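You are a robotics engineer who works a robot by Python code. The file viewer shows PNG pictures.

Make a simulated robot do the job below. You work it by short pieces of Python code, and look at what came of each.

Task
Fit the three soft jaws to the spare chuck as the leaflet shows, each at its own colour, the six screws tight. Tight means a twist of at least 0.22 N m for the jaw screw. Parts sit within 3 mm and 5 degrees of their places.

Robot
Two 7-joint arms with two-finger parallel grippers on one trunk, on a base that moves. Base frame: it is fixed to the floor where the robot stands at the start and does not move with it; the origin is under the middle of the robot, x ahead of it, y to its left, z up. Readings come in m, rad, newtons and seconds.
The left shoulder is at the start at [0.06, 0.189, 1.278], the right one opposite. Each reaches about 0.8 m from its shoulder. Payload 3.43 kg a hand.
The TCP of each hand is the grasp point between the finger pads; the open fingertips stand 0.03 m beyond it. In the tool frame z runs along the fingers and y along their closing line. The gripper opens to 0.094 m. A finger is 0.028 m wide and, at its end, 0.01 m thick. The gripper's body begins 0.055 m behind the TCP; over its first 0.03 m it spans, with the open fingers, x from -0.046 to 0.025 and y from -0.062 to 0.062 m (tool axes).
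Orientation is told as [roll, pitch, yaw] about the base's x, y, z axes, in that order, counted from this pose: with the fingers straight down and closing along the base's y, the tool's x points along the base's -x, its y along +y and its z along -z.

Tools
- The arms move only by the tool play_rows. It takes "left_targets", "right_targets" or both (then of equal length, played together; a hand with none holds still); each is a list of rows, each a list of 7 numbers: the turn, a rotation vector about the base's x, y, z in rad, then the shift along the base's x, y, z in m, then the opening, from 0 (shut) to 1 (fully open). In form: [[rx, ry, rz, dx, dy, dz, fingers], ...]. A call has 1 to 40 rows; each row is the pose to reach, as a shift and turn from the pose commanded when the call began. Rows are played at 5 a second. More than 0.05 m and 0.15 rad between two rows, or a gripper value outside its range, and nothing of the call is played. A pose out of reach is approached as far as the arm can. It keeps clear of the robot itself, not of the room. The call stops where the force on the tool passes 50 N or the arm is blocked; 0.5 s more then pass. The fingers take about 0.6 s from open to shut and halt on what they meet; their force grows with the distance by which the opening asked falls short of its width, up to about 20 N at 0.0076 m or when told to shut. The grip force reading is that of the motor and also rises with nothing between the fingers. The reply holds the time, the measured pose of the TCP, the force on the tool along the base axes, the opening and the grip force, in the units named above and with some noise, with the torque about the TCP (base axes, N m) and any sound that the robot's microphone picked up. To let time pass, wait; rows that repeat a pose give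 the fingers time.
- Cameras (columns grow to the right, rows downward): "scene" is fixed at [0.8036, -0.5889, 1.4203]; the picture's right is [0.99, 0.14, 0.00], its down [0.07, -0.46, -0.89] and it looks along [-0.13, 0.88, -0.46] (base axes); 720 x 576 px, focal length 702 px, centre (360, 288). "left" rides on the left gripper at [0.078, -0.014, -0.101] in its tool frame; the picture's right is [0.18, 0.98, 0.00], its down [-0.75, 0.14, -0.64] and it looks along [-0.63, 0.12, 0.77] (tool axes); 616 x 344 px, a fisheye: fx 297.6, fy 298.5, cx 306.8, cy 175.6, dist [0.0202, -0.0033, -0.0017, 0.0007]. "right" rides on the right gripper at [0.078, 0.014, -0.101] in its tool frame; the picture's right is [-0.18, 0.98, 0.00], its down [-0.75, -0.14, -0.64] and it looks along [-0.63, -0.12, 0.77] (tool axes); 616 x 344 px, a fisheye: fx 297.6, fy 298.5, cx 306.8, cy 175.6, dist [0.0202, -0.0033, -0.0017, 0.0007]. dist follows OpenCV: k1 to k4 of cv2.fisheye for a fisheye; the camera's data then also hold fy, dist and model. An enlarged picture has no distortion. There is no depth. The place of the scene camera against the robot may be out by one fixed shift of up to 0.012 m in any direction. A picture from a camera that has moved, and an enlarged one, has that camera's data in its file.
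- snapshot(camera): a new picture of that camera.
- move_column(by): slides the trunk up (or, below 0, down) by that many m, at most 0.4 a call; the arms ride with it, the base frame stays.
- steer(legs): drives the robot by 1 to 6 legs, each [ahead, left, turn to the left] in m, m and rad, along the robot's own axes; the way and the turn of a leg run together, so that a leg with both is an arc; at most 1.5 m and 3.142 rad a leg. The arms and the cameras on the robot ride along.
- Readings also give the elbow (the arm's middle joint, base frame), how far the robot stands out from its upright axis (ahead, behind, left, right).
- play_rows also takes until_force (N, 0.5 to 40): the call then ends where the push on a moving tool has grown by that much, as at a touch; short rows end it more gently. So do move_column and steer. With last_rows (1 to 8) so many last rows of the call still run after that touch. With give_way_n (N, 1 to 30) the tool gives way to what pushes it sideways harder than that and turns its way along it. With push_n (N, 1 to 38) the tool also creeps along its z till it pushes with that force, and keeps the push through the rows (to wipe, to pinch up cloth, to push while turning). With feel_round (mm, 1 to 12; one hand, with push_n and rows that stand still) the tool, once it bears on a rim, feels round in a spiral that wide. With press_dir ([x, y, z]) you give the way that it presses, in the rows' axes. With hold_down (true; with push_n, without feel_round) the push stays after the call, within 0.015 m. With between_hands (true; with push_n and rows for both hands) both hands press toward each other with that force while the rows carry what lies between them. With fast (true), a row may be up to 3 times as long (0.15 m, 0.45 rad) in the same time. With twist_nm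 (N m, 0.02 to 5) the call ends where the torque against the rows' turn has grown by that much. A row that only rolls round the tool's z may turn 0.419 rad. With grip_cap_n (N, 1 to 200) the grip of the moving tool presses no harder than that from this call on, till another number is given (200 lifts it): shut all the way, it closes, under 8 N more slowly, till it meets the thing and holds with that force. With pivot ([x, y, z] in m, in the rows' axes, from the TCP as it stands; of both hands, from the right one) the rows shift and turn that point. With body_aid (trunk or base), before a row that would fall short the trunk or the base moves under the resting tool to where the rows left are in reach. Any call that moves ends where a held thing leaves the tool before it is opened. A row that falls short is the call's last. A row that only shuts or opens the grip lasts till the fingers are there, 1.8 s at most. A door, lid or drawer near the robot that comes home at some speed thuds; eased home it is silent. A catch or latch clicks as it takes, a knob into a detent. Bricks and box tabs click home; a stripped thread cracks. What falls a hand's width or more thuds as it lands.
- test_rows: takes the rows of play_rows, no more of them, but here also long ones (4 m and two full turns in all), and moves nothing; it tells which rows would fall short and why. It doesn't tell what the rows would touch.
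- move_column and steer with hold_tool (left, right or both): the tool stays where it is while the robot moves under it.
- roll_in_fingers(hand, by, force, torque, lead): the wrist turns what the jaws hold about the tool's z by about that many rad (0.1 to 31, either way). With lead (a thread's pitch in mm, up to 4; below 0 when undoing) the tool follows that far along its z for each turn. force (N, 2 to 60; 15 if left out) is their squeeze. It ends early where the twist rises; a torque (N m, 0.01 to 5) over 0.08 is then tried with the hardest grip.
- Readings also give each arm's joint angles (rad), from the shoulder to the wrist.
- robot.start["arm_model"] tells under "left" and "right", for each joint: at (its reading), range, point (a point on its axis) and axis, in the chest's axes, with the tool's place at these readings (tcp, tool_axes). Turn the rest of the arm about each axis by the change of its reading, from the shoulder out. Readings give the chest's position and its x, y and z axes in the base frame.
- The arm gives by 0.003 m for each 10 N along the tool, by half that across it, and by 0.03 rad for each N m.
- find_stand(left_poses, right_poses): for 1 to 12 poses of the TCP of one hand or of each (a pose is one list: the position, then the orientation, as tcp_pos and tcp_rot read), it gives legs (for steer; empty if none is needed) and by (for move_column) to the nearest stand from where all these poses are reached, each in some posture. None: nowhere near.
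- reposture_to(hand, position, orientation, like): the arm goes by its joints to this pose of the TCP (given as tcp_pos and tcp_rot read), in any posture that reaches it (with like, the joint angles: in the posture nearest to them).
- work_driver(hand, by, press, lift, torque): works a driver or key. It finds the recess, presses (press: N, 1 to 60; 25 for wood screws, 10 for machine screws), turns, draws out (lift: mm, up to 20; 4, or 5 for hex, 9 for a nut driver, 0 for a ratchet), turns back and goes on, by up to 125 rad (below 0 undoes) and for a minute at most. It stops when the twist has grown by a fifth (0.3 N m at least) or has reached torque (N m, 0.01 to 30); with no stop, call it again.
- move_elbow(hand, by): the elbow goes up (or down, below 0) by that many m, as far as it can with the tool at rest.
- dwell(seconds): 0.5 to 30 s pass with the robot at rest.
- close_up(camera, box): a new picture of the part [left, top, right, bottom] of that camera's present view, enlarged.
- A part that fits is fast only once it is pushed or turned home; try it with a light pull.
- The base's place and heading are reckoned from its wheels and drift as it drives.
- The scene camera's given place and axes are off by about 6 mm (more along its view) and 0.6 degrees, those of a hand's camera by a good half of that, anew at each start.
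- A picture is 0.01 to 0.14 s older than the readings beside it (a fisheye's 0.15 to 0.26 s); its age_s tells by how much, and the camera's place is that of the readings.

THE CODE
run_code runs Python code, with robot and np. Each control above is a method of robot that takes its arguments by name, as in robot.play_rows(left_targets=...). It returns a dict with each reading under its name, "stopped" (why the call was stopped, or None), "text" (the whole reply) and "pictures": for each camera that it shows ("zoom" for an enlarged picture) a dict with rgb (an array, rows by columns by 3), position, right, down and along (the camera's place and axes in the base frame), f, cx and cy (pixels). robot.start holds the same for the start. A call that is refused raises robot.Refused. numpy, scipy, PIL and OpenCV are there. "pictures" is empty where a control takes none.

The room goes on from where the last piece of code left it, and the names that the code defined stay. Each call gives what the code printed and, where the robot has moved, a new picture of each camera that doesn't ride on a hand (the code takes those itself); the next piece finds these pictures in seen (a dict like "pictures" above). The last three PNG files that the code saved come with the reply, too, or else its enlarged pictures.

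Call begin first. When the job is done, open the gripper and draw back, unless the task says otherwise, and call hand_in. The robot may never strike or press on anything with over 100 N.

Request:
begin()

```text
The code runs in /workdir/runs/start0.
time: 0.0
left_tcp_pos: [0.4192, 0.1855, 1.0783]
left_tcp_rot: [0.0, 0.002, 0.002]
left_wrist_force: [-1.4, 0.0, -1.0]
left_wrist_torque: [0.01, 0.03, 0.01]
left_gripper_width: 0.0941
left_grip_force: 0.2
left_joint angles: [-0.007, 0.431, 0.36, 1.876, 0.0, 0.475, 0.007]
left_elbow: [0.2644, 0.1887, 1.5097]
right_tcp_pos: [0.3219, -0.1387, 1.0945]
right_tcp_rot: [0.001, 0.002, 0.0]
right_wrist_force: [0.2, -0.6, 0.7]
right_wrist_torque: [0.02, -0.01, 0.01]
right_gripper_width: 0.094
right_grip_force: 0.1
right_joint angles: [-0.192, 0.248, 0.304, 2.29, 0.0, 0.3, 0.194]
right_elbow: [0.2089, -0.1586, 1.549]
trunk travel left (down, up): [-0.85, 0.14]
robot x, y, heading: [-0.0029, 0.0004, 0.001]
stands out: [0.466, 0.23, 0.255, 0.265]
chest position: [0.0026, 0.0006, 1.2773]
chest axes: [[1.0, 0.0, -0.0014], [0.0, 1.0, -0.0001], [0.0014, 0.0001, 1.0]]
at 0 s; pictures: scene
```

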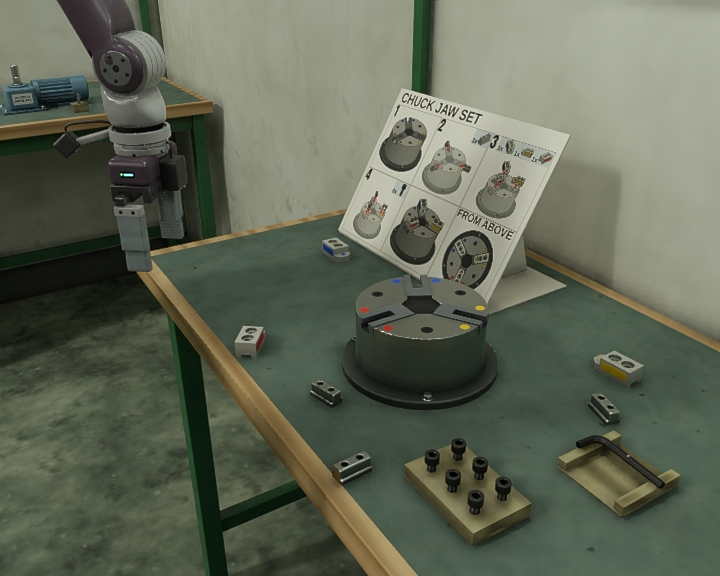

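```python
from PIL import Image
import cv2
def save(p,name,scale=1):
    im=Image.fromarray(np.asarray(p['rgb']).astype(np.uint8))
    if scale!=1: im=im.resize((int(im.width*scale),int(im.height*scale)),Image.LANCZOS)
    im.save(name)
r=robot.close_up(camera='scene',box=[330,80,580,310]); print(r['text']); save(r['pictures']['zoom'],'z1.png')
print({k:v for k,v in r['pictures']['zoom'].items() if k!='rgb'})
r=robot.close_up(camera='scene',box=[330,250,510,420]); save(r['pictures']['zoom'],'z2.png')
print(robot.start.keys())
print(robot.start['arm_model'])
```

```text
2.50 times; it has an f, cx and cy of its own
{'position': array([ 0.8036, -0.5889,  1.4203]), 'right': array([0.9897, 0.1432, 0.    ]), 'down': array([ 0.0662, -0.4575, -0.8868]), 'along': array([-0.127 ,  0.8776, -0.4622]), 'f': 1758.6, 'cx': 122.1, 'cy': 520.9, 'age_s': 0.016}
dict_keys(['stopped', 'text', 'time', 'left_tcp_pos', 'left_tcp_rot', 'left_wrist_force', 'left_wrist_torque', 'left_gripper_width', 'left_grip_force', 'left_joint angles', 'left_elbow', 'right_tcp_pos', 'right_tcp_rot', 'right_wrist_force', 'right_wrist_torque', 'right_gripper_width', 'right_grip_force', 'right_joint angles', 'right_elbow', 'trunk travel left (down, up)', 'robot x, y, heading', 'stands out', 'chest position', 'chest axes', 'pictures', 'arm_model'])
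{'left': {'at': [-0.0075, 0.43057, 0.36041, 1.87536, -0.00017, 0.4749, 0.00768], 'range': [[-2.25147, 2.25147], [-0.31416, 2.70526], [-0.45379, 1.65806], [0.03491, 2.56563], [-2.86234, 2.86234], [-2.00713, 0.95993], [-3.00197, 3.00197]], 'point': [[0.0583, 0.1887, -0.0995], [0.0582, 0.1886, 0.0005], [0.1242, 0.1881, 0.1449], [0.2614, 0.1871, 0.2321], [0.3319, 0.1866, 0.1711], [0.4163, 0.1859, 0.0077], [0.4164, 0.186, -0.0623]], 'axis': [[-0.0014, -0.0001, 1.0], [0.0076, 1.0, 0.0002], [0.0076, 1.0, 0.0002], [0.0076, 1.0, 0.0002], [-0.4589, 0.0033, 0.8885], [0.0076, 1.0, 0.0002], [-0.0019, -0.0002, 1.0]], 'slides': [False, False, False, False, False, False, False], 'tcp': [0.4167, 0.186, -0.1973], 'tool_axes': [[-1.0, 0.0, -0.0019], [0.0, 1.0, 0.0002], [0.0019, 0.0002, -1.0]]}, 'right': {'at': [-0.19234, 0.24853, 0.30334, 2.28935, -0.00052, 0.3002, 0.19286], 'range': [[-2.25147, 2.25147], [-0.31416, 2.70526], [-0.45379, 1.65806], [0.03491, 2.56563], [-2.86234, 2.86234], [-2.00713, 0.95993], [-3.00197, 3.00197]], 'point': [[0.0583, -0.189, -0.0995], [0.0582, -0.189, 0.0005], [0.0963, -0.1816, 0.1544], [0.2068, -0.16, 0.2716], [0.2646, -0.1488, 0.1993], [0.3183, -0.1383, 0.0236], [0.3184, -0.1383, -0.0464]], 'axis': [[0.0014, 0.0001, -1.0], [-0.1912, 0.9815, -0.0001], [-0.1912, 0.9815, -0.0001], [-0.1912, 0.9815, -0.0001], [0.2919, 0.0567, -0.9548], [-0.1917, 0.9814, -0.0003], [0.0017, 0.0, -1.0]], 'slides': [False, False, False, False, False, False, False], 'tcp': [0.3186, -0.1383, -0.1814], 'tool_axes': [[-1.0, 0.0, -0.0017], [0.0, 1.0, 0.0], [0.0017, 0.0, -1.0]]}}
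at 0 s; pictures: z1.png, z2.png
```

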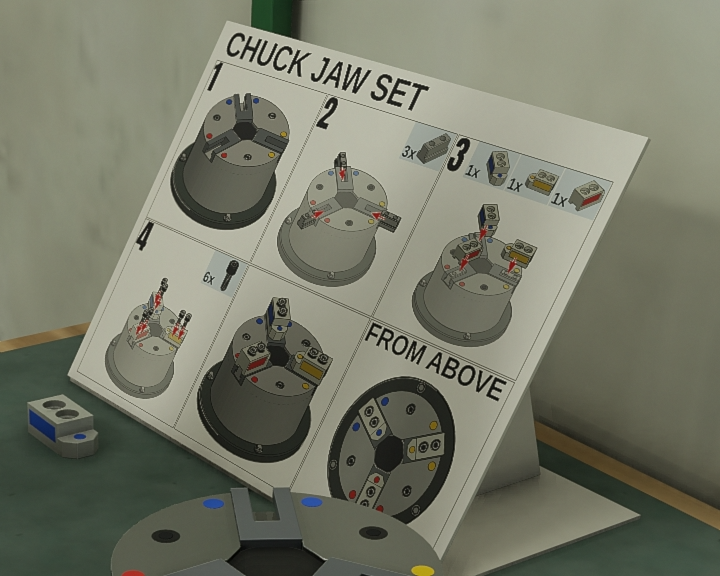

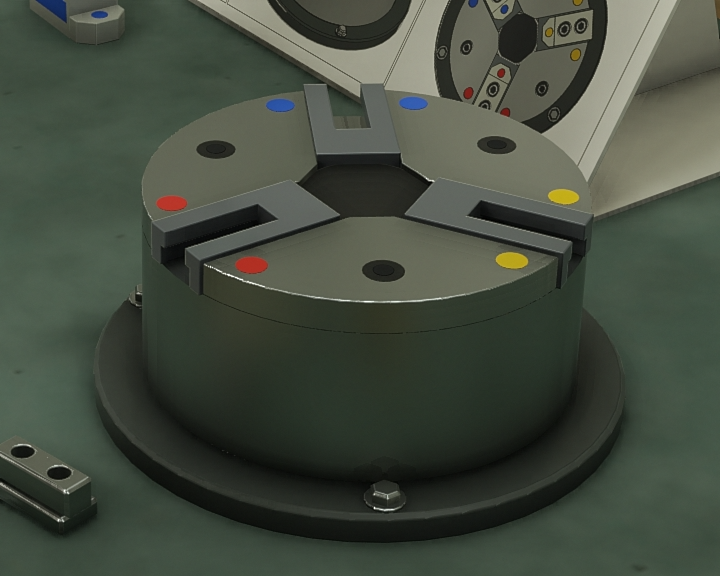

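```python
r=robot.close_up(camera='scene',box=[415,115,505,205]); save(r['pictures']['zoom'],'z1.png')
r=robot.close_up(camera='scene',box=[465,125,560,220]); save(r['pictures']['zoom'],'z2.png')
r=robot.close_up(camera='scene',box=[385,190,505,290]); save(r['pictures']['zoom'],'z3.png')
```

```text
at 0 s; pictures: z1.png, z2.png, z3.png
```

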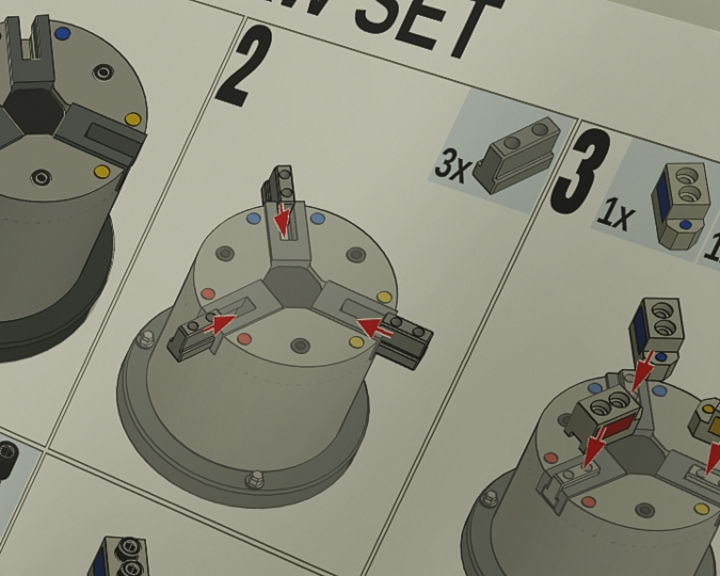

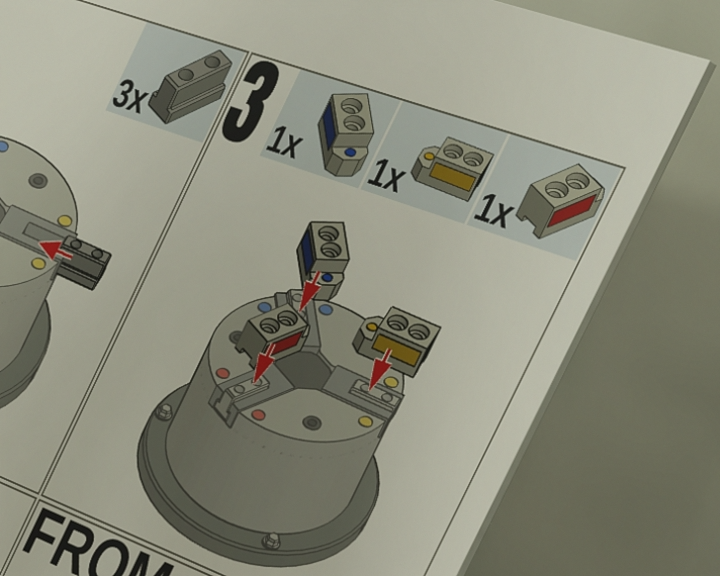

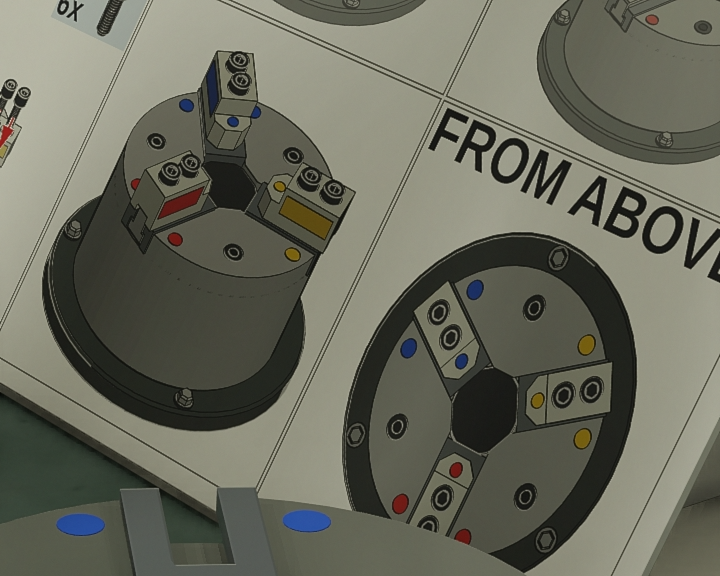

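```python
r=robot.close_up(camera='scene',box=[220,310,400,490]); save(r['pictures']['zoom'],'z1.png')
r=robot.close_up(camera='scene',box=[395,420,545,550]); save(r['pictures']['zoom'],'z2.png')
r=robot.close_up(camera='scene',box=[540,340,700,525]); save(r['pictures']['zoom'],'z3.png')
```

```text
at 0 s; pictures: z1.png, z2.png, z3.png
```

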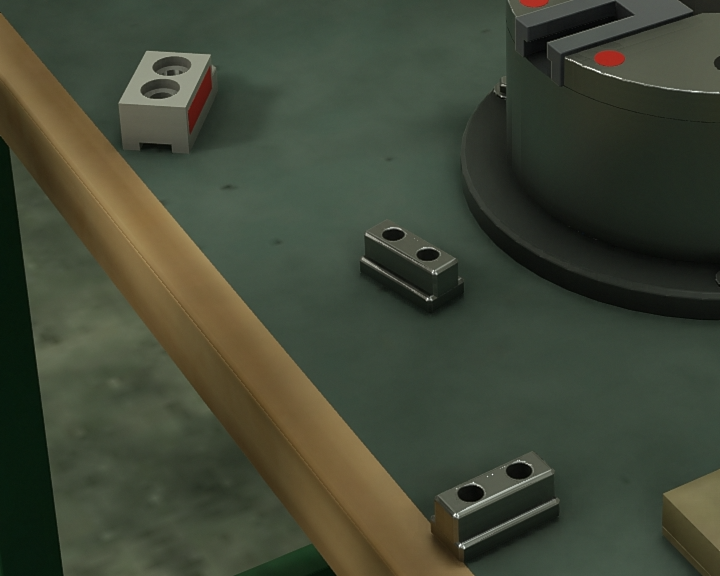

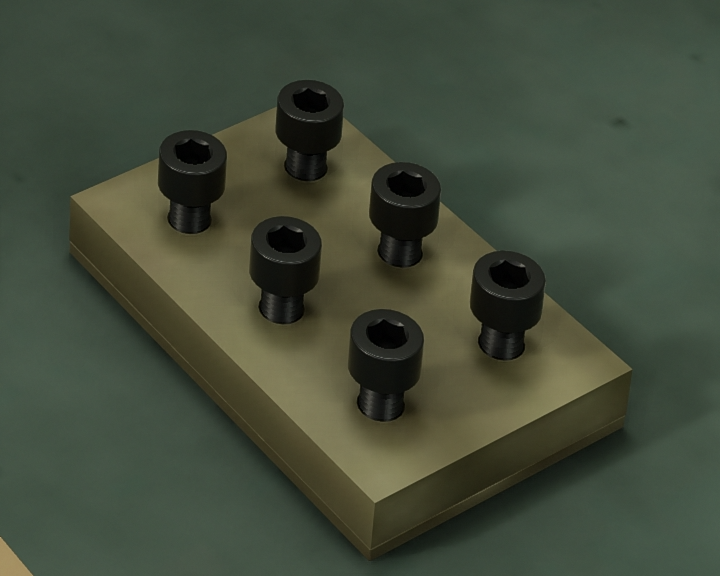

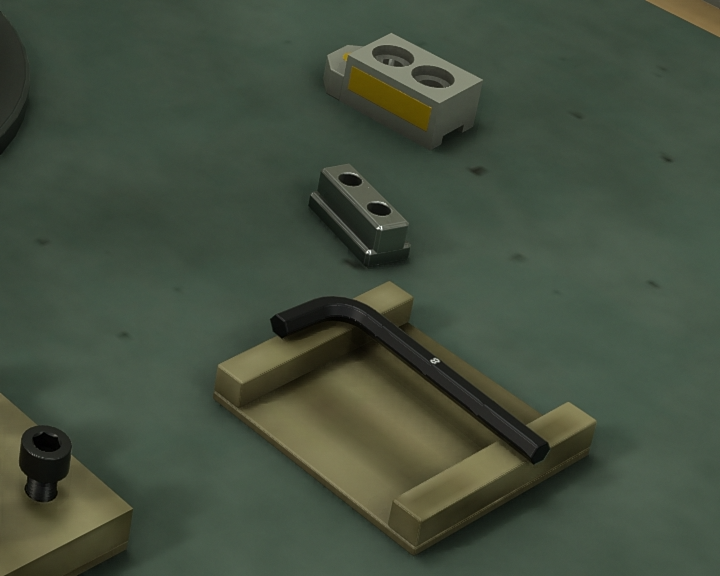

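```python
from scipy.spatial.transform import Rotation as Rot
np.set_printoptions(precision=4,suppress=True,linewidth=150)
def ray(p,u,v):
    if p.get('dist') is not None:
        K=np.array([[p['f'],0,p['cx']],[0,p.get('fy',p['f']),p['cy']],[0,0,1.]])
        x,y=cv2.fisheye.undistortPoints(np.array([[[u,v]]],float),K,np.array(p['dist'],float))[0,0]
    else:
        x=(u-p['cx'])/p['f']; y=(v-p['cy'])/p.get('fy',p['f'])
    d=np.array(p['along'])+x*np.array(p['right'])+y*np.array(p['down'])
    return np.array(p['position'],float),d/np.linalg.norm(d)
def onz(p,u,v,z):
    o,d=ray(p,u,v); return o+d*(z-o[2])/d[2]
def proj(p,X):
    X=np.atleast_2d(X)-np.array(p['position'])
    c=np.stack([X@np.array(p['right']),X@np.array(p['down']),X@np.array(p['along'])],1)
    if p.get('dist') is not None:
        r=np.hypot(c[:,0],c[:,1]); th=np.arctan2(r,c[:,2]); k=p['dist']
        td=th*(1+k[0]*th**2+k[1]*th**4+k[2]*th**6+k[3]*th**8)
        s=td/np.maximum(r,1e-12)
        return np.stack([p['cx']+p['f']*c[:,0]*s,p['cy']+p.get('fy',p['f'])*c[:,1]*s],1)
    return np.stack([p['cx']+p['f']*c[:,0]/c[:,2],p['cy']+p.get('fy',p['f'])*c[:,1]/c[:,2]],1)
def tri(obs):
    A=np.zeros((3,3));b=np.zeros(3)
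    rs=[ray(*o) for o in obs]
    for o,d in rs:
        M=np.eye(3)-np.outer(d,d);A+=M;b+=M@o
    X=np.linalg.solve(A,b)
    return X,[float(np.linalg.norm(np.cross(X-o,d))) for o,d in rs]
S0=robot.start['pictures']['scene']
for z in (0.8,0.85,0.9):
    print(z,[onz(S0,u,v,z)[:2] for u,v in [(420,365),(250,350),(335,255),(620,375),(325,397),(352,472),(604,412),(468,495),(620,475),(140,254),(390,575)]])
for c in ('left','right'):
    r=robot.snapshot(camera=c); p=r['pictures'][c]; print({k:v for k,v in p.items() if k!='rgb'}); save(p,c+'.png',1.5)
    globals()['P0'+c]=p
print(r.keys())
```

```text
0.8 [array([0.7646, 0.3421]), array([0.4866, 0.3462]), array([0.5597, 0.7298]), array([1.0721, 0.3587]), array([0.6319, 0.2378]), array([0.6956, 0.0863]), array([1.0327, 0.2597]), array([0.8419, 0.0667]), array([1.0319, 0.1295]), array([0.1522, 0.6759]), array([ 0.7602, -0.0648])]
0.85 [array([0.7677, 0.2671]), array([0.5122, 0.2708]), array([0.5794, 0.6235]), array([1.0505, 0.2823]), array([0.6457, 0.1712]), array([0.7043, 0.0319]), array([1.0143, 0.1913]), array([0.8389, 0.0138]), array([1.0135, 0.0716]), array([0.2047, 0.574 ]), array([ 0.7637, -0.1071])]
0.9 [array([0.7709, 0.192 ]), array([0.5377, 0.1954]), array([0.599 , 0.5172]), array([1.0288, 0.2059]), array([0.6596, 0.1045]), array([ 0.713 , -0.0225]), array([0.9958, 0.1229]), array([ 0.8358, -0.039 ]), array([0.9951, 0.0137]), array([0.2572, 0.472 ]), array([ 0.7672, -0.1493])]
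{'position': array([0.3418, 0.1711, 1.1809]), 'right': array([-0.184 ,  0.9829,  0.0002]), 'down': array([0.7549, 0.1412, 0.6404]), 'along': array([ 0.6294,  0.1179, -0.768 ]), 'f': 297.6, 'cx': 306.8, 'cy': 175.6, 'fy': 298.5, 'dist': array([ 0.0202, -0.0033, -0.0017,  0.0007]), 'model': 'fisheye', 'age_s': 0.181}
{'position': array([ 0.2421, -0.1243,  1.1953]), 'right': array([0.1841, 0.9829, 0.001 ]), 'down': array([ 0.7542, -0.1419,  0.6412]), 'along': array([ 0.6304, -0.1173, -0.7674]), 'f': 297.6, 'cx': 306.8, 'cy': 175.6, 'fy': 298.5, 'dist': array([ 0.0202, -0.0033, -0.0017,  0.0007]), 'model': 'fisheye', 'age_s': 0.185}
dict_keys(['stopped', 'text', 'taken', 'pictures'])
at 0 s; pictures: left.png, right.png
```

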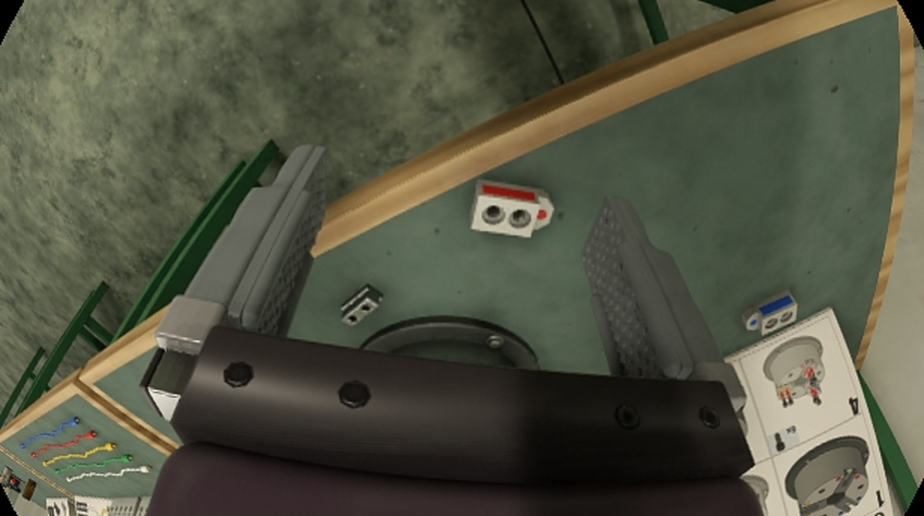

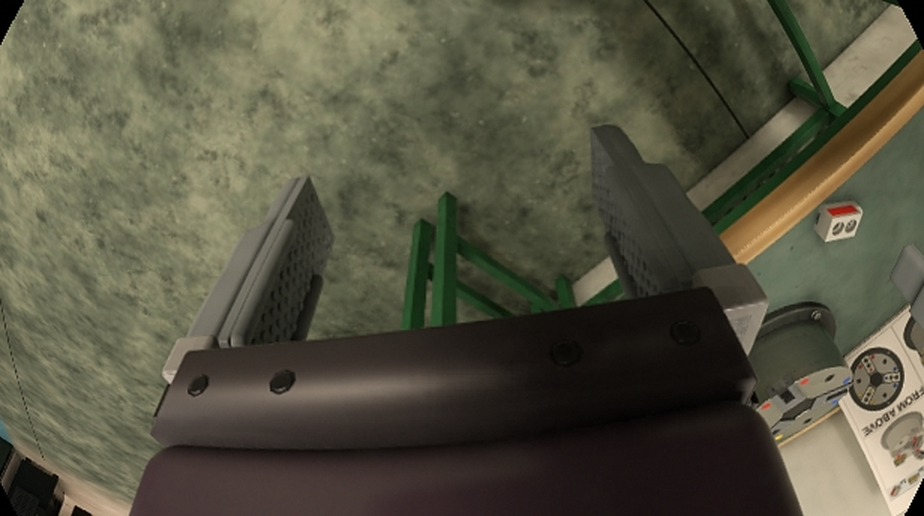

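```python
print(tri([(P0left,493/1.5,213/1.5),(S0,247.5,337.8)]))
print(tri([(P0left,520/1.5,217/1.5),(S0,251.25,330.6)]))
print(tri([(P0left,493/1.5,213/1.5),(P0right,838/1.5,228/1.5)]))
print(tri([(P0left,897/1.5,3/1.5),(S0,137,254)]))
r=robot.close_up(camera='left',box=[290,100,390,180]); save(r['pictures']['zoom'],'z1.png');print({k:v for k,v in r['pictures']['zoom'].items() if k!='rgb'})
r=robot.close_up(camera='scene',box=[345,160,425,250]); save(r['pictures']['zoom'],'z2.png')
r=robot.close_up(camera='scene',box=[345,295,420,345]); save(r['pictures']['zoom'],'z3.png')
```

```text
(array([0.5227, 0.231 , 0.8958]), [0.0010135545885746086, 0.0010135545885748582])
(array([0.5223, 0.2523, 0.8952]), [0.000674787681904814, 0.0006747876819047097])
(array([0.5169, 0.2304, 0.8974]), [0.0032806162055782364, 0.0032806162055783986])
(array([0.2376, 0.5131, 0.885 ]), [0.0075661882037669085, 0.007566188203766897])
{'position': array([0.3418, 0.1711, 1.1809]), 'right': array([-0.184 ,  0.9829,  0.0002]), 'down': array([0.7549, 0.1412, 0.6404]), 'along': array([ 0.6294,  0.1179, -0.768 ]), 'f': 1758.6, 'cx': 101.2, 'cy': 527.4, 'age_s': 0.181}
at 0 s; pictures: z1.png, z2.png, z3.png
```

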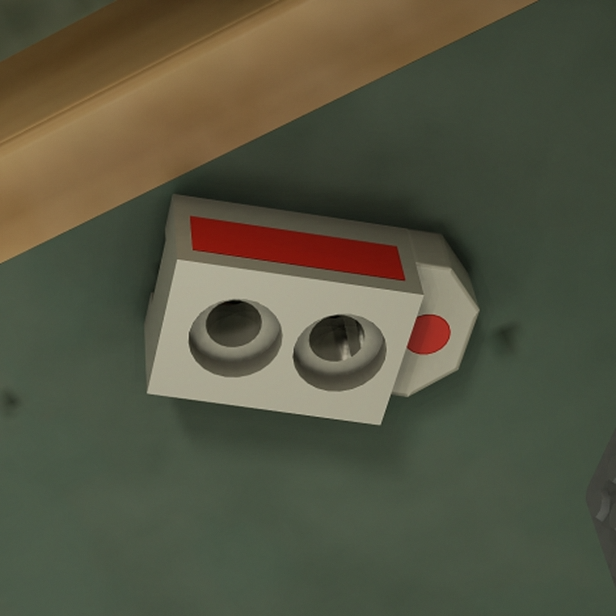

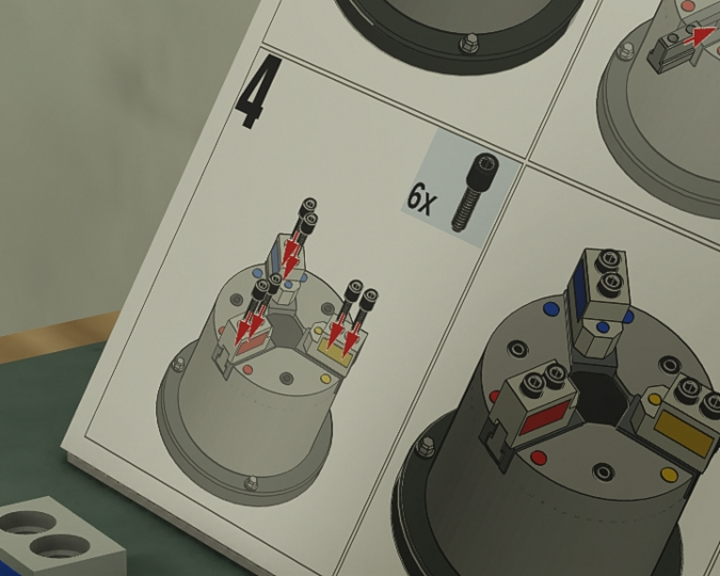

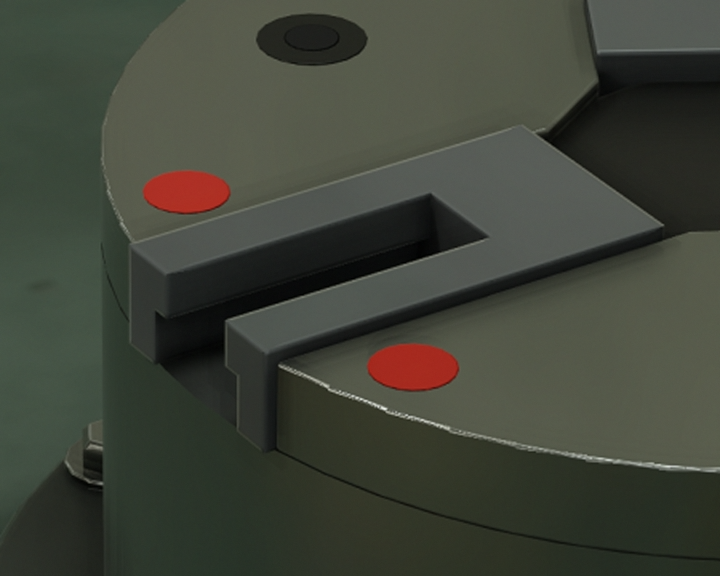

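```python
R0=np.diag([-1.,1,-1])
ST=dict(robot.start)
def upd(r):
    global ST
    ST=dict(ST); ST.update({k:v for k,v in r.items() if k!='pictures'}); return r
def Rof(rpy): return Rot.from_euler('xyz',rpy).as_matrix()@R0
def rpyof(R): return Rot.from_matrix(R@R0.T).as_euler('xyz')
def pose(h): return np.array(ST[h+'_tcp_pos'],float),Rof(ST[h+'_tcp_rot'])
GR={'left':1.0,'right':1.0}
def mkrows(h,p,R,g=None,step=0.03,astep=0.12,nmin=1):
    p0,Rc=pose(h)
    if p is None: p=p0
    if R is None: R=Rc
    if g is None: g=GR[h]
    d=np.array(p)-p0; rv=Rot.from_matrix(R@Rc.T).as_rotvec()
    n=max(nmin,int(np.ceil(np.linalg.norm(d)/step)),int(np.ceil(np.linalg.norm(rv)/astep)))
    return [list(rv*(i/n))+list(d*(i/n))+[g] for i in range(1,n+1)]
def brief(h):
    print(h,'t',ST['time'],'p',np.array(ST[h+'_tcp_pos']),'rpy',np.array(ST[h+'_tcp_rot']),'F',ST[h+'_wrist_force'],'T',ST[h+'_wrist_torque'],'w',ST[h+'_gripper_width'],'gf',ST[h+'_grip_force'],'stop:',ST['stopped'])
def play(h,rows,**kw):
    rows=[[float(x) for x in r] for r in rows]
    r=upd(robot.play_rows(**{h+'_targets':rows},**kw)); GR[h]=rows[-1][6]
    return r
def goto(h,p=None,R=None,g=None,step=0.03,astep=0.12,v=True,**kw):
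    rows=mkrows(h,p,R,g,step,astep)
    assert len(rows)<=40,len(rows)
    r=play(h,rows,**kw)
    if v: brief(h)
    return r
def snap(c,name=None,scale=1.5):
    p=robot.snapshot(camera=c)['pictures'][c]
    if name: save(p,name,scale)
    return p
def zoom(c,box,name=None):
    p=robot.close_up(camera=c,box=[int(round(x)) for x in box])['pictures']['zoom']
    if name: save(p,name)
    return p
for uv in [(140,254),(260,415),(390,575)]: print(onz(S0,*uv,0.87))
r=goto('right',[0.36,-0.16,1.12],Rof([0,0,2.6]))
print(r['text'])
p=snap('right','right.png')
```

```text
[0.2257 0.5332 0.87  ]
[0.5774 0.0956 0.87  ]
[ 0.7651 -0.124   0.87  ]
right t 5.5 p [ 0.3598 -0.1598  1.1211] rpy [ 0.001 -0.001  2.598] F [0.0, 0.8, 0.0] T [-0.02, 0.01, 0.0] w 0.094 gf 0.0 stop: None
time: 5.5
left_tcp_pos: [0.4193, 0.1854, 1.0785]
left_tcp_rot: [0.0, 0.002, 0.002]
left_wrist_force: [0.2, -0.3, 0.3]
left_wrist_torque: [0.02, 0.01, -0.03]
left_gripper_width: 0.0941
left_grip_force: 0.0
left_joint angles: [-0.007, 0.431, 0.36, 1.874, 0.0, 0.476, 0.007]
left_elbow: [0.2644, 0.1887, 1.5097]
right_tcp_pos: [0.3598, -0.1598, 1.1211]
right_tcp_rot: [0.001, -0.001, 2.598]
right_wrist_force: [0.0, 0.8, 0.0]
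right_wrist_torque: [-0.02, 0.01, 0.0]
right_gripper_width: 0.094
right_grip_force: 0.0
right_joint angles: [-0.096, 0.248, 0.265, 2.164, 0.002, 0.464, -2.503]
right_elbow: [0.2068, -0.1741, 1.5516]
right joints allow a turn about the tool's z of: [5.411, -0.524]
trunk travel left (down, up): [-0.85, 0.14]
robot x, y, heading: [-0.0029, 0.0004, 0.001]
stands out: [0.466, 0.23, 0.255, 0.26]
chest position: [0.0027, 0.0005, 1.2773]
chest axes: [[1.0, 0.0, -0.0015], [0.0, 1.0, -0.0001], [0.0015, 0.0001, 1.0]]
at 6 s; pictures: scene, right.png
```

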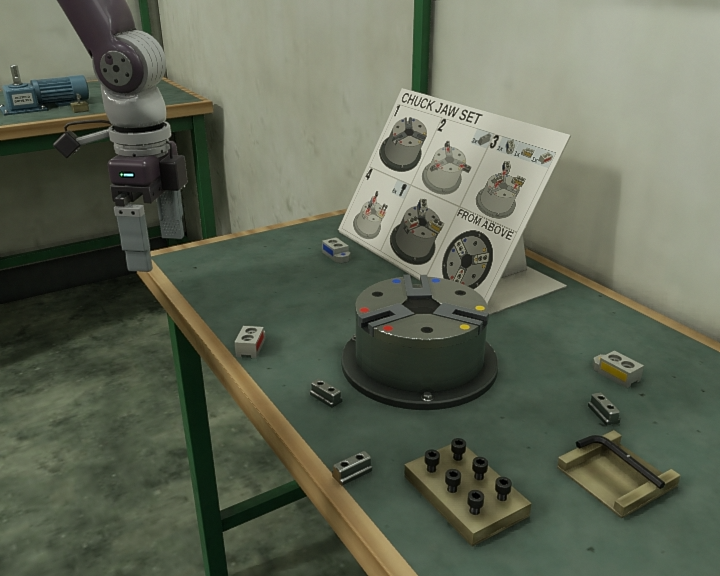

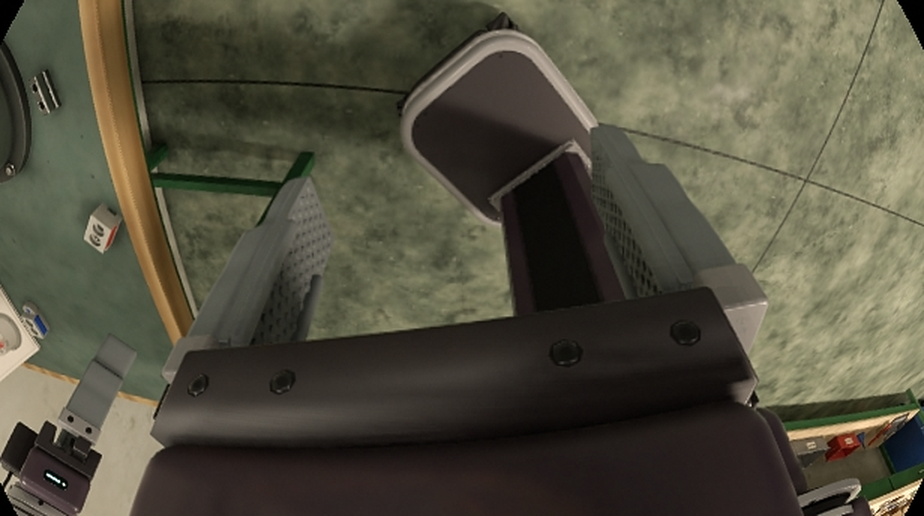

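```python
print('legs',onz(P0right,447/1.5,197/1.5,0),onz(P0right,422/1.5,224/1.5,0),onz(p,305/1.5,157/1.5,0))
print('base',[onz(p,u/1.5,v/1.5,0.2) for u,v in [(500,30),(402,125),(497,202),(572,145)]])
r=goto('right',[0.36,-0.18,1.12],Rof([0,0,0]))
r=upd(robot.steer(legs=[[0,0,0.687],[0,-0.337,0],[0.215,0,0]]))
print(r['text'])
pl=snap('left','left.png');pr=snap('right','right.png')
```

```text
legs [ 0.9514 -0.2979  0.    ] [ 1.0367 -0.3988  0.    ] [0.2987 0.5411 0.    ]
base [array([ 0.2207, -0.1574,  0.2   ]), array([0.2005, 0.1697, 0.2   ]), array([-0.1275,  0.1395,  0.2   ]), array([-0.1202, -0.1137,  0.2   ])]
right t 10.4 p [ 0.3587 -0.18    1.1197] rpy [0.002 0.001 0.003] F [0.0, 0.0, 0.3] T [0.0, 0.05, 0.05] w 0.094 gf 0.0 stop: None
time: 16.2
left_tcp_pos: [0.5902, 0.2836, 1.0778]
left_tcp_rot: [0.0, 0.003, 0.681]
left_wrist_force: [-0.4, 0.0, 0.2]
left_wrist_torque: [0.0, 0.01, 0.02]
left_gripper_width: 0.0941
left_grip_force: 0.0
left_joint angles: [-0.007, 0.433, 0.36, 1.873, 0.0, 0.478, 0.007]
left_elbow: [0.4686, 0.1865, 1.5089]
right_tcp_pos: [0.7738, -0.0393, 1.1203]
right_tcp_rot: [0.001, 0.004, 0.687]
right_wrist_force: [0.2, 0.2, -0.8]
right_wrist_torque: [0.02, -0.02, 0.02]
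right_gripper_width: 0.094
right_grip_force: 0.0
right_joint angles: [-0.028, 0.229, 0.298, 2.15, 0.0, 0.464, 0.021]
right_elbow: [0.6559, -0.1406, 1.5525]
trunk travel left (down, up): [-0.85, 0.14]
robot x, y, heading: [0.3785, -0.1279, 0.684]
stands out: [0.468, 0.256, 0.266, 0.264]
chest position: [0.3839, -0.1226, 1.2768]
chest axes: [[0.7769, 0.6296, -0.0029], [-0.6296, 0.7769, 0.0], [0.0022, 0.0018, 1.0]]
at 16 s; pictures: scene, left.png, right.png
```

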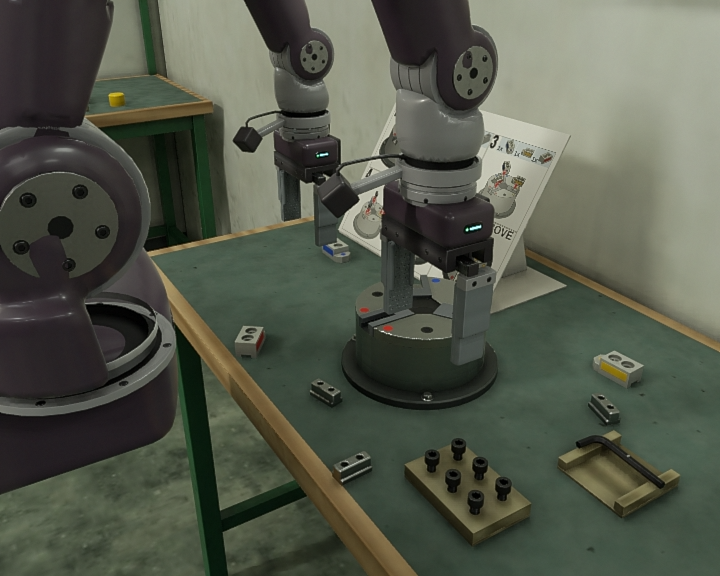

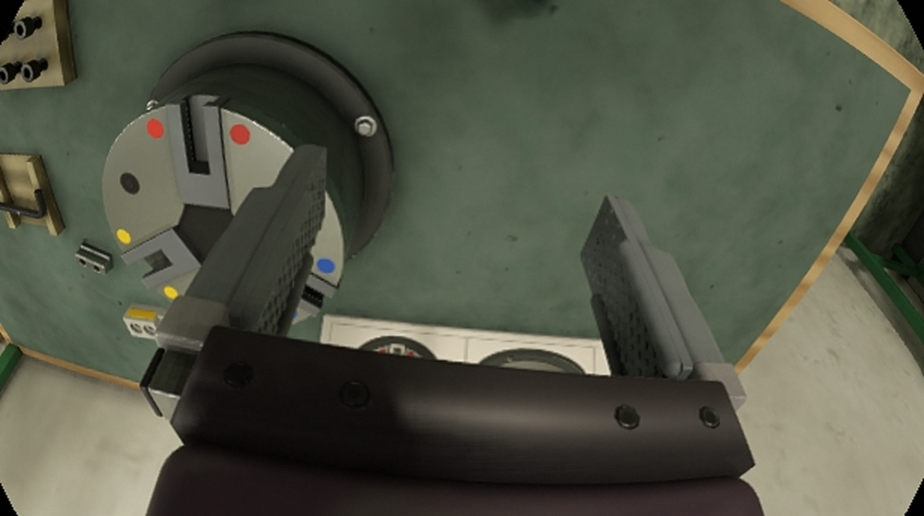

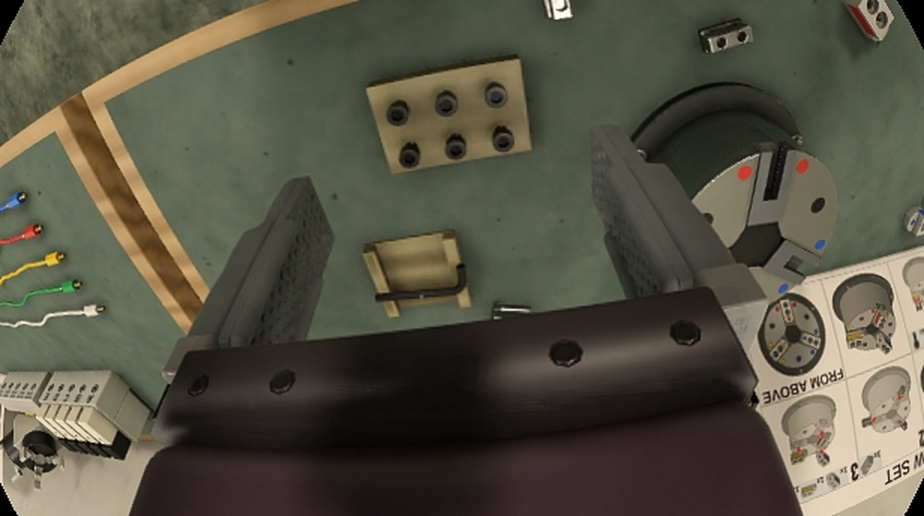

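```python
for nm,a,b,c in [('redR',(155,128),(744,173),(388.5,328)),('redL',(240,134),(802,166),(364.5,310)),('blueL',(326,266),(821,244),(396.5,281))]:
    print(nm,tri([(pl,a[0]/1.5,a[1]/1.5),(pr,b[0]/1.5,b[1]/1.5)]),tri([(pl,a[0]/1.5,a[1]/1.5),(pr,b[0]/1.5,b[1]/1.5),(S0,*c)]))
BL=onz(S0,338,237,0.878); BR=onz(S0,487,307,0.878); print(BL,BR, onz(pl,323/1.5,315/1.5,0.878))
e=(BR-BL)/np.linalg.norm(BR-BL)
for B,uv in [(BL,(402,89)),(BR,(571,135))]:
    o,d=ray(S0,*uv); t=((B-o)@e)/(d@e); print(o+t*d)
L=[]
for i in range(6):
    r=upd(robot.dwell(seconds=0.5)); q=robot.snapshot(camera='right')['pictures']['right']
    print(r['right_tcp_pos'],r['right_tcp_rot'],q['position'],q['along'],r['right_wrist_force'],r['right_wrist_torque'])
```

```text
redR (array([0.7187, 0.1652, 0.967 ]), [0.00321382159229972, 0.0032138215922997817]) (array([0.7233, 0.1663, 0.966 ]), [0.00023457428796837366, 0.007269382325941396, 0.007360405878207475])
redL (array([0.6825, 0.2089, 0.9664]), [0.0036358520450307987, 0.003635852045030704]) (array([0.6869, 0.2102, 0.965 ]), [0.00044362533874926156, 0.007515853124660044, 0.0071247878647800805])
blueL (array([0.7152, 0.3007, 0.9681]), [0.003796612763800758, 0.0037966127638005866]) (array([0.7207, 0.3042, 0.9642]), [0.0017065237409091705, 0.007849427151940796, 0.0064194404288891406])
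[0.5816 0.6467 0.878 ] [0.8636 0.4051 0.878 ] [0.8506 0.3757 0.878 ]
[0.6878 0.7705 1.1381]
[0.9755 0.5356 1.1238]
[0.7743, -0.0415, 1.1198] [0.001, 0.002, 0.687] [ 0.7027 -0.0783  1.2214] [ 0.5623  0.3073 -0.7678] [0.4, -0.1, 0.0] [-0.01, -0.01, 0.01]
[0.774, -0.0419, 1.1199] [0.001, 0.002, 0.687] [ 0.7023 -0.0786  1.2215] [ 0.5625  0.3075 -0.7676] [-0.2, -0.4, 0.2] [-0.03, 0.0, 0.01]
[0.774, -0.0418, 1.1199] [0.001, 0.002, 0.687] [ 0.7024 -0.0786  1.2215] [ 0.5624  0.3074 -0.7677] [-1.4, -0.5, -0.3] [0.03, -0.01, -0.03]
[0.7741, -0.0417, 1.1199] [0.001, 0.002, 0.687] [ 0.7025 -0.0785  1.2215] [ 0.5623  0.3073 -0.7677] [0.7, 0.0, -0.7] [-0.01, 0.03, 0.02]
[0.7741, -0.0417, 1.1199] [0.001, 0.002, 0.687] [ 0.7025 -0.0785  1.2215] [ 0.5623  0.3074 -0.7677] [0.6, -0.3, -0.4] [0.01, -0.01, 0.03]
[0.7741, -0.0417, 1.1199] [0.001, 0.002, 0.687] [ 0.7025 -0.0785  1.2215] [ 0.5624  0.3073 -0.7677] [0.2, 0.1, 0.9] [-0.01, -0.01, 0.01]
at 19 s; pictures: scene
```

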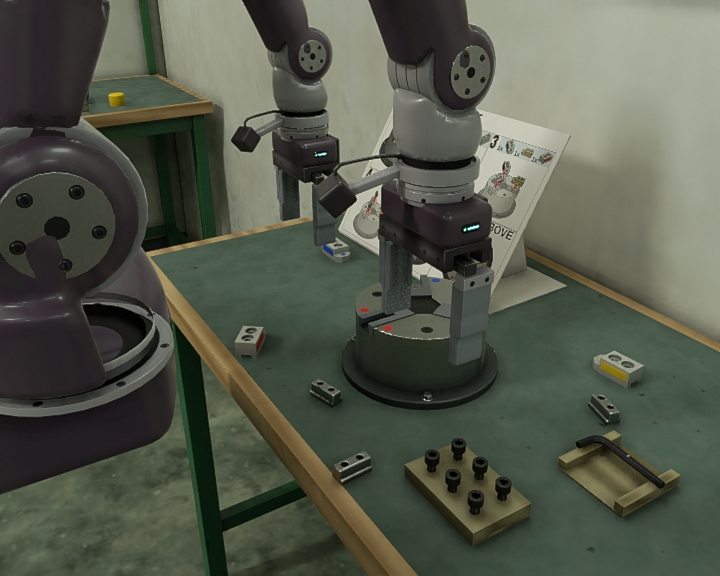

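```python
r=upd(robot.steer(legs=[[0.10,0,0]])); r=upd(robot.dwell(seconds=2)); print(r['robot x, y, heading'],r['stopped'],r['chest position'])
HD=0.684
def test(h,p,R):
    p0,Rc=pose(h)
    rows=[list(Rot.from_matrix(R@Rc.T).as_rotvec())+list(np.array(p)-p0)+[1.]]
    t=robot.test_rows(**{h+'_targets':[[float(x) for x in r] for r in rows]})
    return t['text']
for nm,h,p,yaw in [('yellow','right',[1.035,0.25,0.905],HD+1.57),('nut3','right',[1.0,0.16,0.905],HD+1.2),('nut2','right',[0.703,0.005,0.905],HD),('nut1','left',[0.647,0.14,0.905],HD-1.57),('red','left',[0.518,0.238,0.905],1.57),('blue','left',[0.585,0.57,0.905],HD+1.2),('key','right',[1.0,0.04,0.915],HD+1.57)]:
    print(nm,test(h,p,Rof([0,0,yaw])))
```

```text
[0.4553, -0.0638, 0.681] None [0.4591, -0.062, 1.2771]
yellow right hand would fall short: row 1 (row 1: joint 6 at its end (1 is at the shoulder); short by 0.032 m and 0.122 rad; no clear posture reaches the last pose from here; it does with the base 0.1 m ahead and 0.0 to the left; it does with the tool turned by [0.332, -0.401, 0.0] rad about the base axes; with body_aid the robot looks for a place from which the rows are in reach)
nut3 every row is in reach
nut2 every row is in reach
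nut1 every row is in reach
red every row is in reach
blue every row is in reach
key every row is in reach
at 23 s; pictures: scene
```

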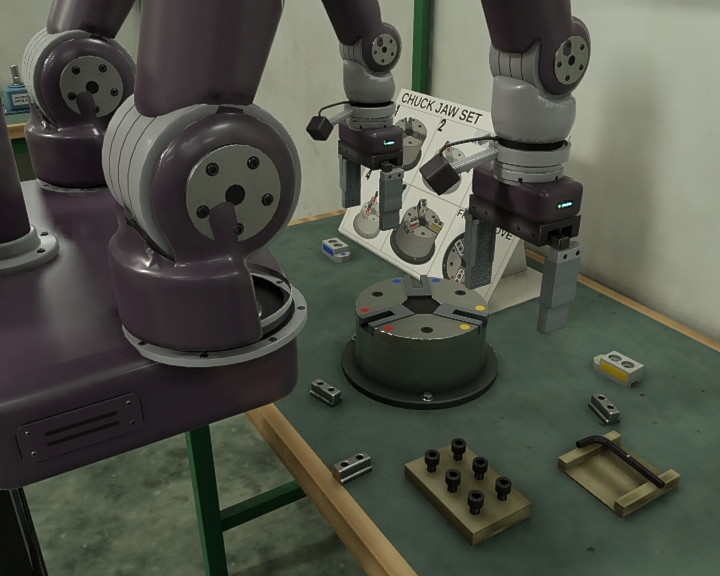

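```python
CC=np.array([0.757,0.237,0.966])
nv=np.array([np.cos(HD),np.sin(HD),0]); lv=np.array([-np.sin(HD),np.cos(HD),0])
def Tb(a,b,z): return np.array([CC[0],CC[1],0])+a*nv+b*lv+np.array([0,0,z])
def Rz(y): return Rof([0,0,y])
PARK={'left':Tb(-0.08,0.30,1.12),'right':Tb(-0.08,-0.30,1.12)}
goto('left',PARK['left'],Rz(HD))
def view(h,X,R,xt=(-0.04,0,0.11),**kw):
    goto(h,np.array(X)-R@np.array(xt),R,**kw); upd(robot.dwell(seconds=0.6))
view('right',CC,Rz(HD))
p=snap('right','right.png')
def zoomat(c,X,half,name=None,p=None):
    if p is None: p=snap(c)
    u,v=proj(p,X)[0]
    W,H=(720,576) if c=='scene' else (616,344)
    return zoom(c,[max(0,u-half),max(0,v-half),min(W,u+half),min(H,v+half)],name)
z=zoomat('right',CC,125,'z1.png',p); print({k:v for k,v in z.items() if k!='rgb'},z['rgb'].shape)
```

```text
left t 25.7 p [0.5033 0.4186 1.1191] rpy [0.    0.001 0.681] F [0.1, 1.2, 0.4] T [0.06, 0.0, -0.03] w 0.0941 gf 0.1 stop: None
right t 27.9 p [0.7239 0.2118 1.076 ] rpy [-0.001  0.002  0.687] F [-0.2, 0.2, -0.2] T [-0.01, -0.02, -0.06] w 0.094 gf 0.1 stop: None
{'position': array([0.6527, 0.1726, 1.1763]), 'right': array([-0.4822,  0.8761, -0.0003]), 'down': array([0.6723, 0.3703, 0.641 ]), 'along': array([ 0.5616,  0.309 , -0.7675]), 'f': 608.7, 'cx': 287.5, 'cy': 442.6, 'age_s': 0.191} (616, 616, 3)
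at 29 s; pictures: scene, right.png, z1.png
```

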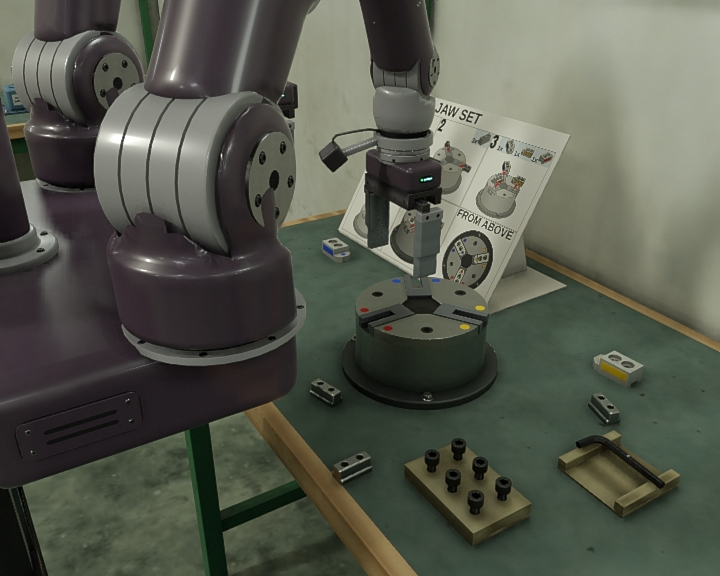

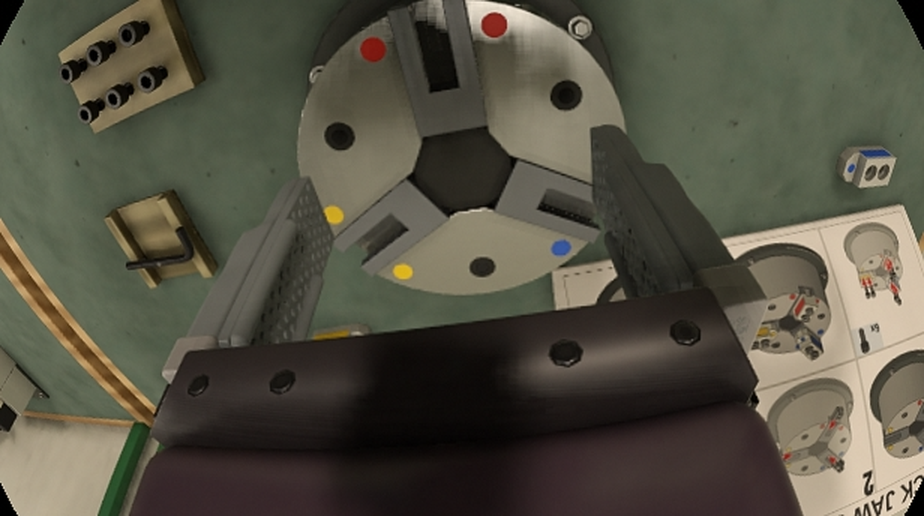

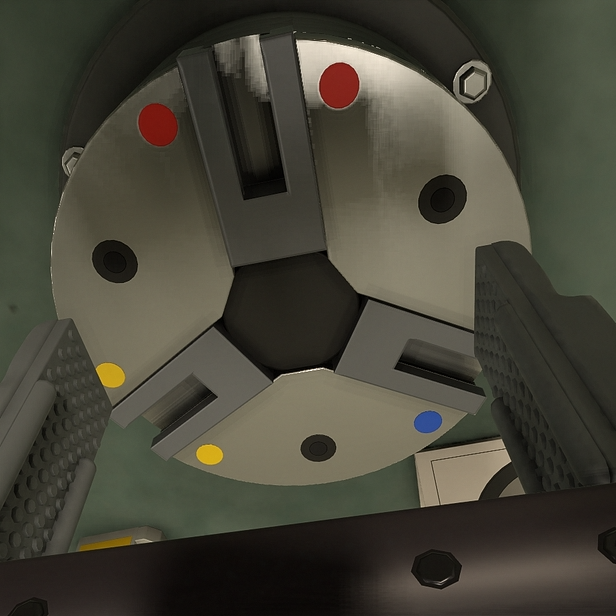

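```python
def cmask(rgb,col):
    hsv=cv2.cvtColor(np.asarray(rgb).astype(np.uint8),cv2.COLOR_RGB2HSV).astype(int)
    H,S,V=hsv[...,0],hsv[...,1],hsv[...,2]
    if col=='r': m=((H<8)|(H>172))&(S>130)&(V>60)
    if col=='y': m=(H>17)&(H<33)&(S>150)&(V>90)
    if col=='b': m=(H>100)&(H<125)&(S>95)&(V>60)
    return m.astype(np.uint8)
def blobs(p,col,amin=40):
    m=cmask(p['rgb'],col); out=[]
    cs,_=cv2.findContours(m,cv2.RETR_EXTERNAL,cv2.CHAIN_APPROX_NONE)
    for c in cs:
        if len(c)<12 or cv2.contourArea(c)<amin: continue
        pts=c[:,0,:].astype(float)
        if pts.min()<1 or pts[:,0].max()>m.shape[1]-2 or pts[:,1].max()>m.shape[0]-2: continue
        (cx,cy),(a,b),an=cv2.fitEllipse(c)
        t=np.radians(an); d=pts-[cx,cy]
        x=(d@[np.cos(t),np.sin(t)])/(a/2); y=(d@[-np.sin(t),np.cos(t)])/(b/2)
        err=np.std((np.hypot(x,y)-1)*np.sqrt(a*b)/2)
        out.append((cx,cy,a,b,err))
    return out
for col in 'ryb':
    for b in blobs(z,col): print(col,np.round(b,2),onz(z,b[0],b[1],0.966))
```

```text
r [157.66 124.34  37.31  44.06   0.28] [0.7124 0.159  0.966 ]
r [338.73  85.06  38.89  44.84   0.26] [0.6759 0.203  0.966 ]
y [112.   542.79   7.23  68.81   1.4 ] [0.9105 0.2099 0.966 ]
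y [209.16 453.99  20.34  27.06   0.26] [0.8298 0.2292 0.966 ]
y [110.37 374.53  23.46  29.93   0.6 ] [0.8098 0.1758 0.966 ]
b [427.5  421.53  20.52  27.35   0.24] [0.7665 0.3051 0.966 ]
at 29 s; pictures: none, as the robot has not moved
```

```python
from scipy.optimize import least_squares
CH=dict(c=np.array([0.7525,0.2295,0.966]),th=3.834,dr=0.0755,dw=0.0286)
SL={'r':0,'y':2*np.pi/3,'b':-2*np.pi/3}
def slot(col,ch=None):
    ch=ch or CH; t=ch['th']+SL[col]
    return np.array([np.cos(t),np.sin(t),0]),np.array([-np.sin(t),np.cos(t),0]),t
def dots(ch=None):
    ch=ch or CH; D={}
    for col in 'ryb':
        e,f,_=slot(col,ch)
        for s in (1,-1): D[(col,s)]=ch['c']+ch['dr']*e+s*ch['dw']*f
    return D
print(dots())
OBS={'left':[],'right':[]}
def grab(h,X=None,half=130,name=None,tol=0.012,store=True):
    z=zoomat(h,CH['c'] if X is None else X,half,name)
    D=dots(); o={}
    for col in 'ryb':
        for b in blobs(z,col):
            if b[4]>0.4: continue
            P=onz(z,b[0],b[1],CH['c'][2])
            for s in (1,-1):
                if np.linalg.norm(P-D[(col,s)])<tol: o[(col,s)]=b[:2]
    rec=dict(p=z,o=o,tcp=pose(h),q=ST[h+'_joint angles'],chest=ST['chest position'])
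    if store: OBS[h].append(rec)
    return rec
CC=CH['c'].copy()
def Rt(yaw,pitch=0,roll=0):
    return Rot.from_euler('z',yaw).as_matrix()@Rot.from_euler('xyz',[roll,pitch,0]).as_matrix()@R0
for yaw,pi,ro,xt in [(0,0,0,(-0.045,0,0.14)),(0.7,0,0,(-0.045,0,0.14)),(1.4,0,0,(-0.045,0,0.14)),(2.1,0,0,(-0.045,0,0.14)),(1.0,0.3,0,(-0.04,0,0.11)),(0,0.35,0,(-0.04,0,0.11)),(0,-0.2,0,(-0.04,0,0.11)),(0,0,0.3,(-0.04,0,0.11)),(0,0,-0.3,(-0.04,0,0.11)),(-0.7,0,0,(-0.045,0,0.14)),(-1.4,0,0,(-0.045,0,0.14)),(-2.0,0,0,(-0.045,0,0.14)),(-1.0,0,0,(-0.03,0,0.075)),(0,0,0,(-0.03,0,0.075))]:
    view('right',CC,Rt(HD+yaw,pi,ro),xt,v=False)
    rec=grab('right'); print(yaw,pi,ro,len(rec['o']),ST['stopped'],np.array(ST['right_tcp_pos']))
```

```text
{('r', 1): array([0.7126, 0.1593, 0.966 ]), ('r', -1): array([0.6761, 0.2033, 0.966 ]), ('y', 1): array([0.8332, 0.2301, 0.966 ]), ('y', -1): array([0.8134, 0.1765, 0.966 ]), ('b', 1): array([0.7116, 0.2991, 0.966 ]), ('b', -1): array([0.768 , 0.3087, 0.966 ])}
0 0 0 5 None [0.7199 0.199  1.1065]
0.7 0 0 6 None [0.7449 0.1875 1.105 ]
1.4 0 0 5 None [0.7744 0.1894 1.1064]
2.1 0 0 5 None [0.795  0.2137 1.1067]
1.0 0.3 0 5 None [0.7575 0.223  1.0839]
0 0.35 0 5 None [0.7557 0.2231 1.0846]
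0 -0.2 0 5 None [0.7055 0.1909 1.0652]
0 0 0.3 5 None [0.7414 0.1792 1.0705]
0 0 -0.3 5 None [0.7017 0.2278 1.0712]
-0.7 0 0 5 None [0.7074 0.2308 1.1063]
-1.4 0 0 6 None [0.719  0.2602 1.1065]
-2.0 0 0 5 None [0.741  0.2718 1.1039]
-1.0 0 0 4 None [0.7247 0.2395 1.0438]
0 0 0 4 None [0.729  0.2102 1.04  ]
at 62 s; pictures: scene, 099_zoom.png, 103_zoom.png, 107_zoom.png
```

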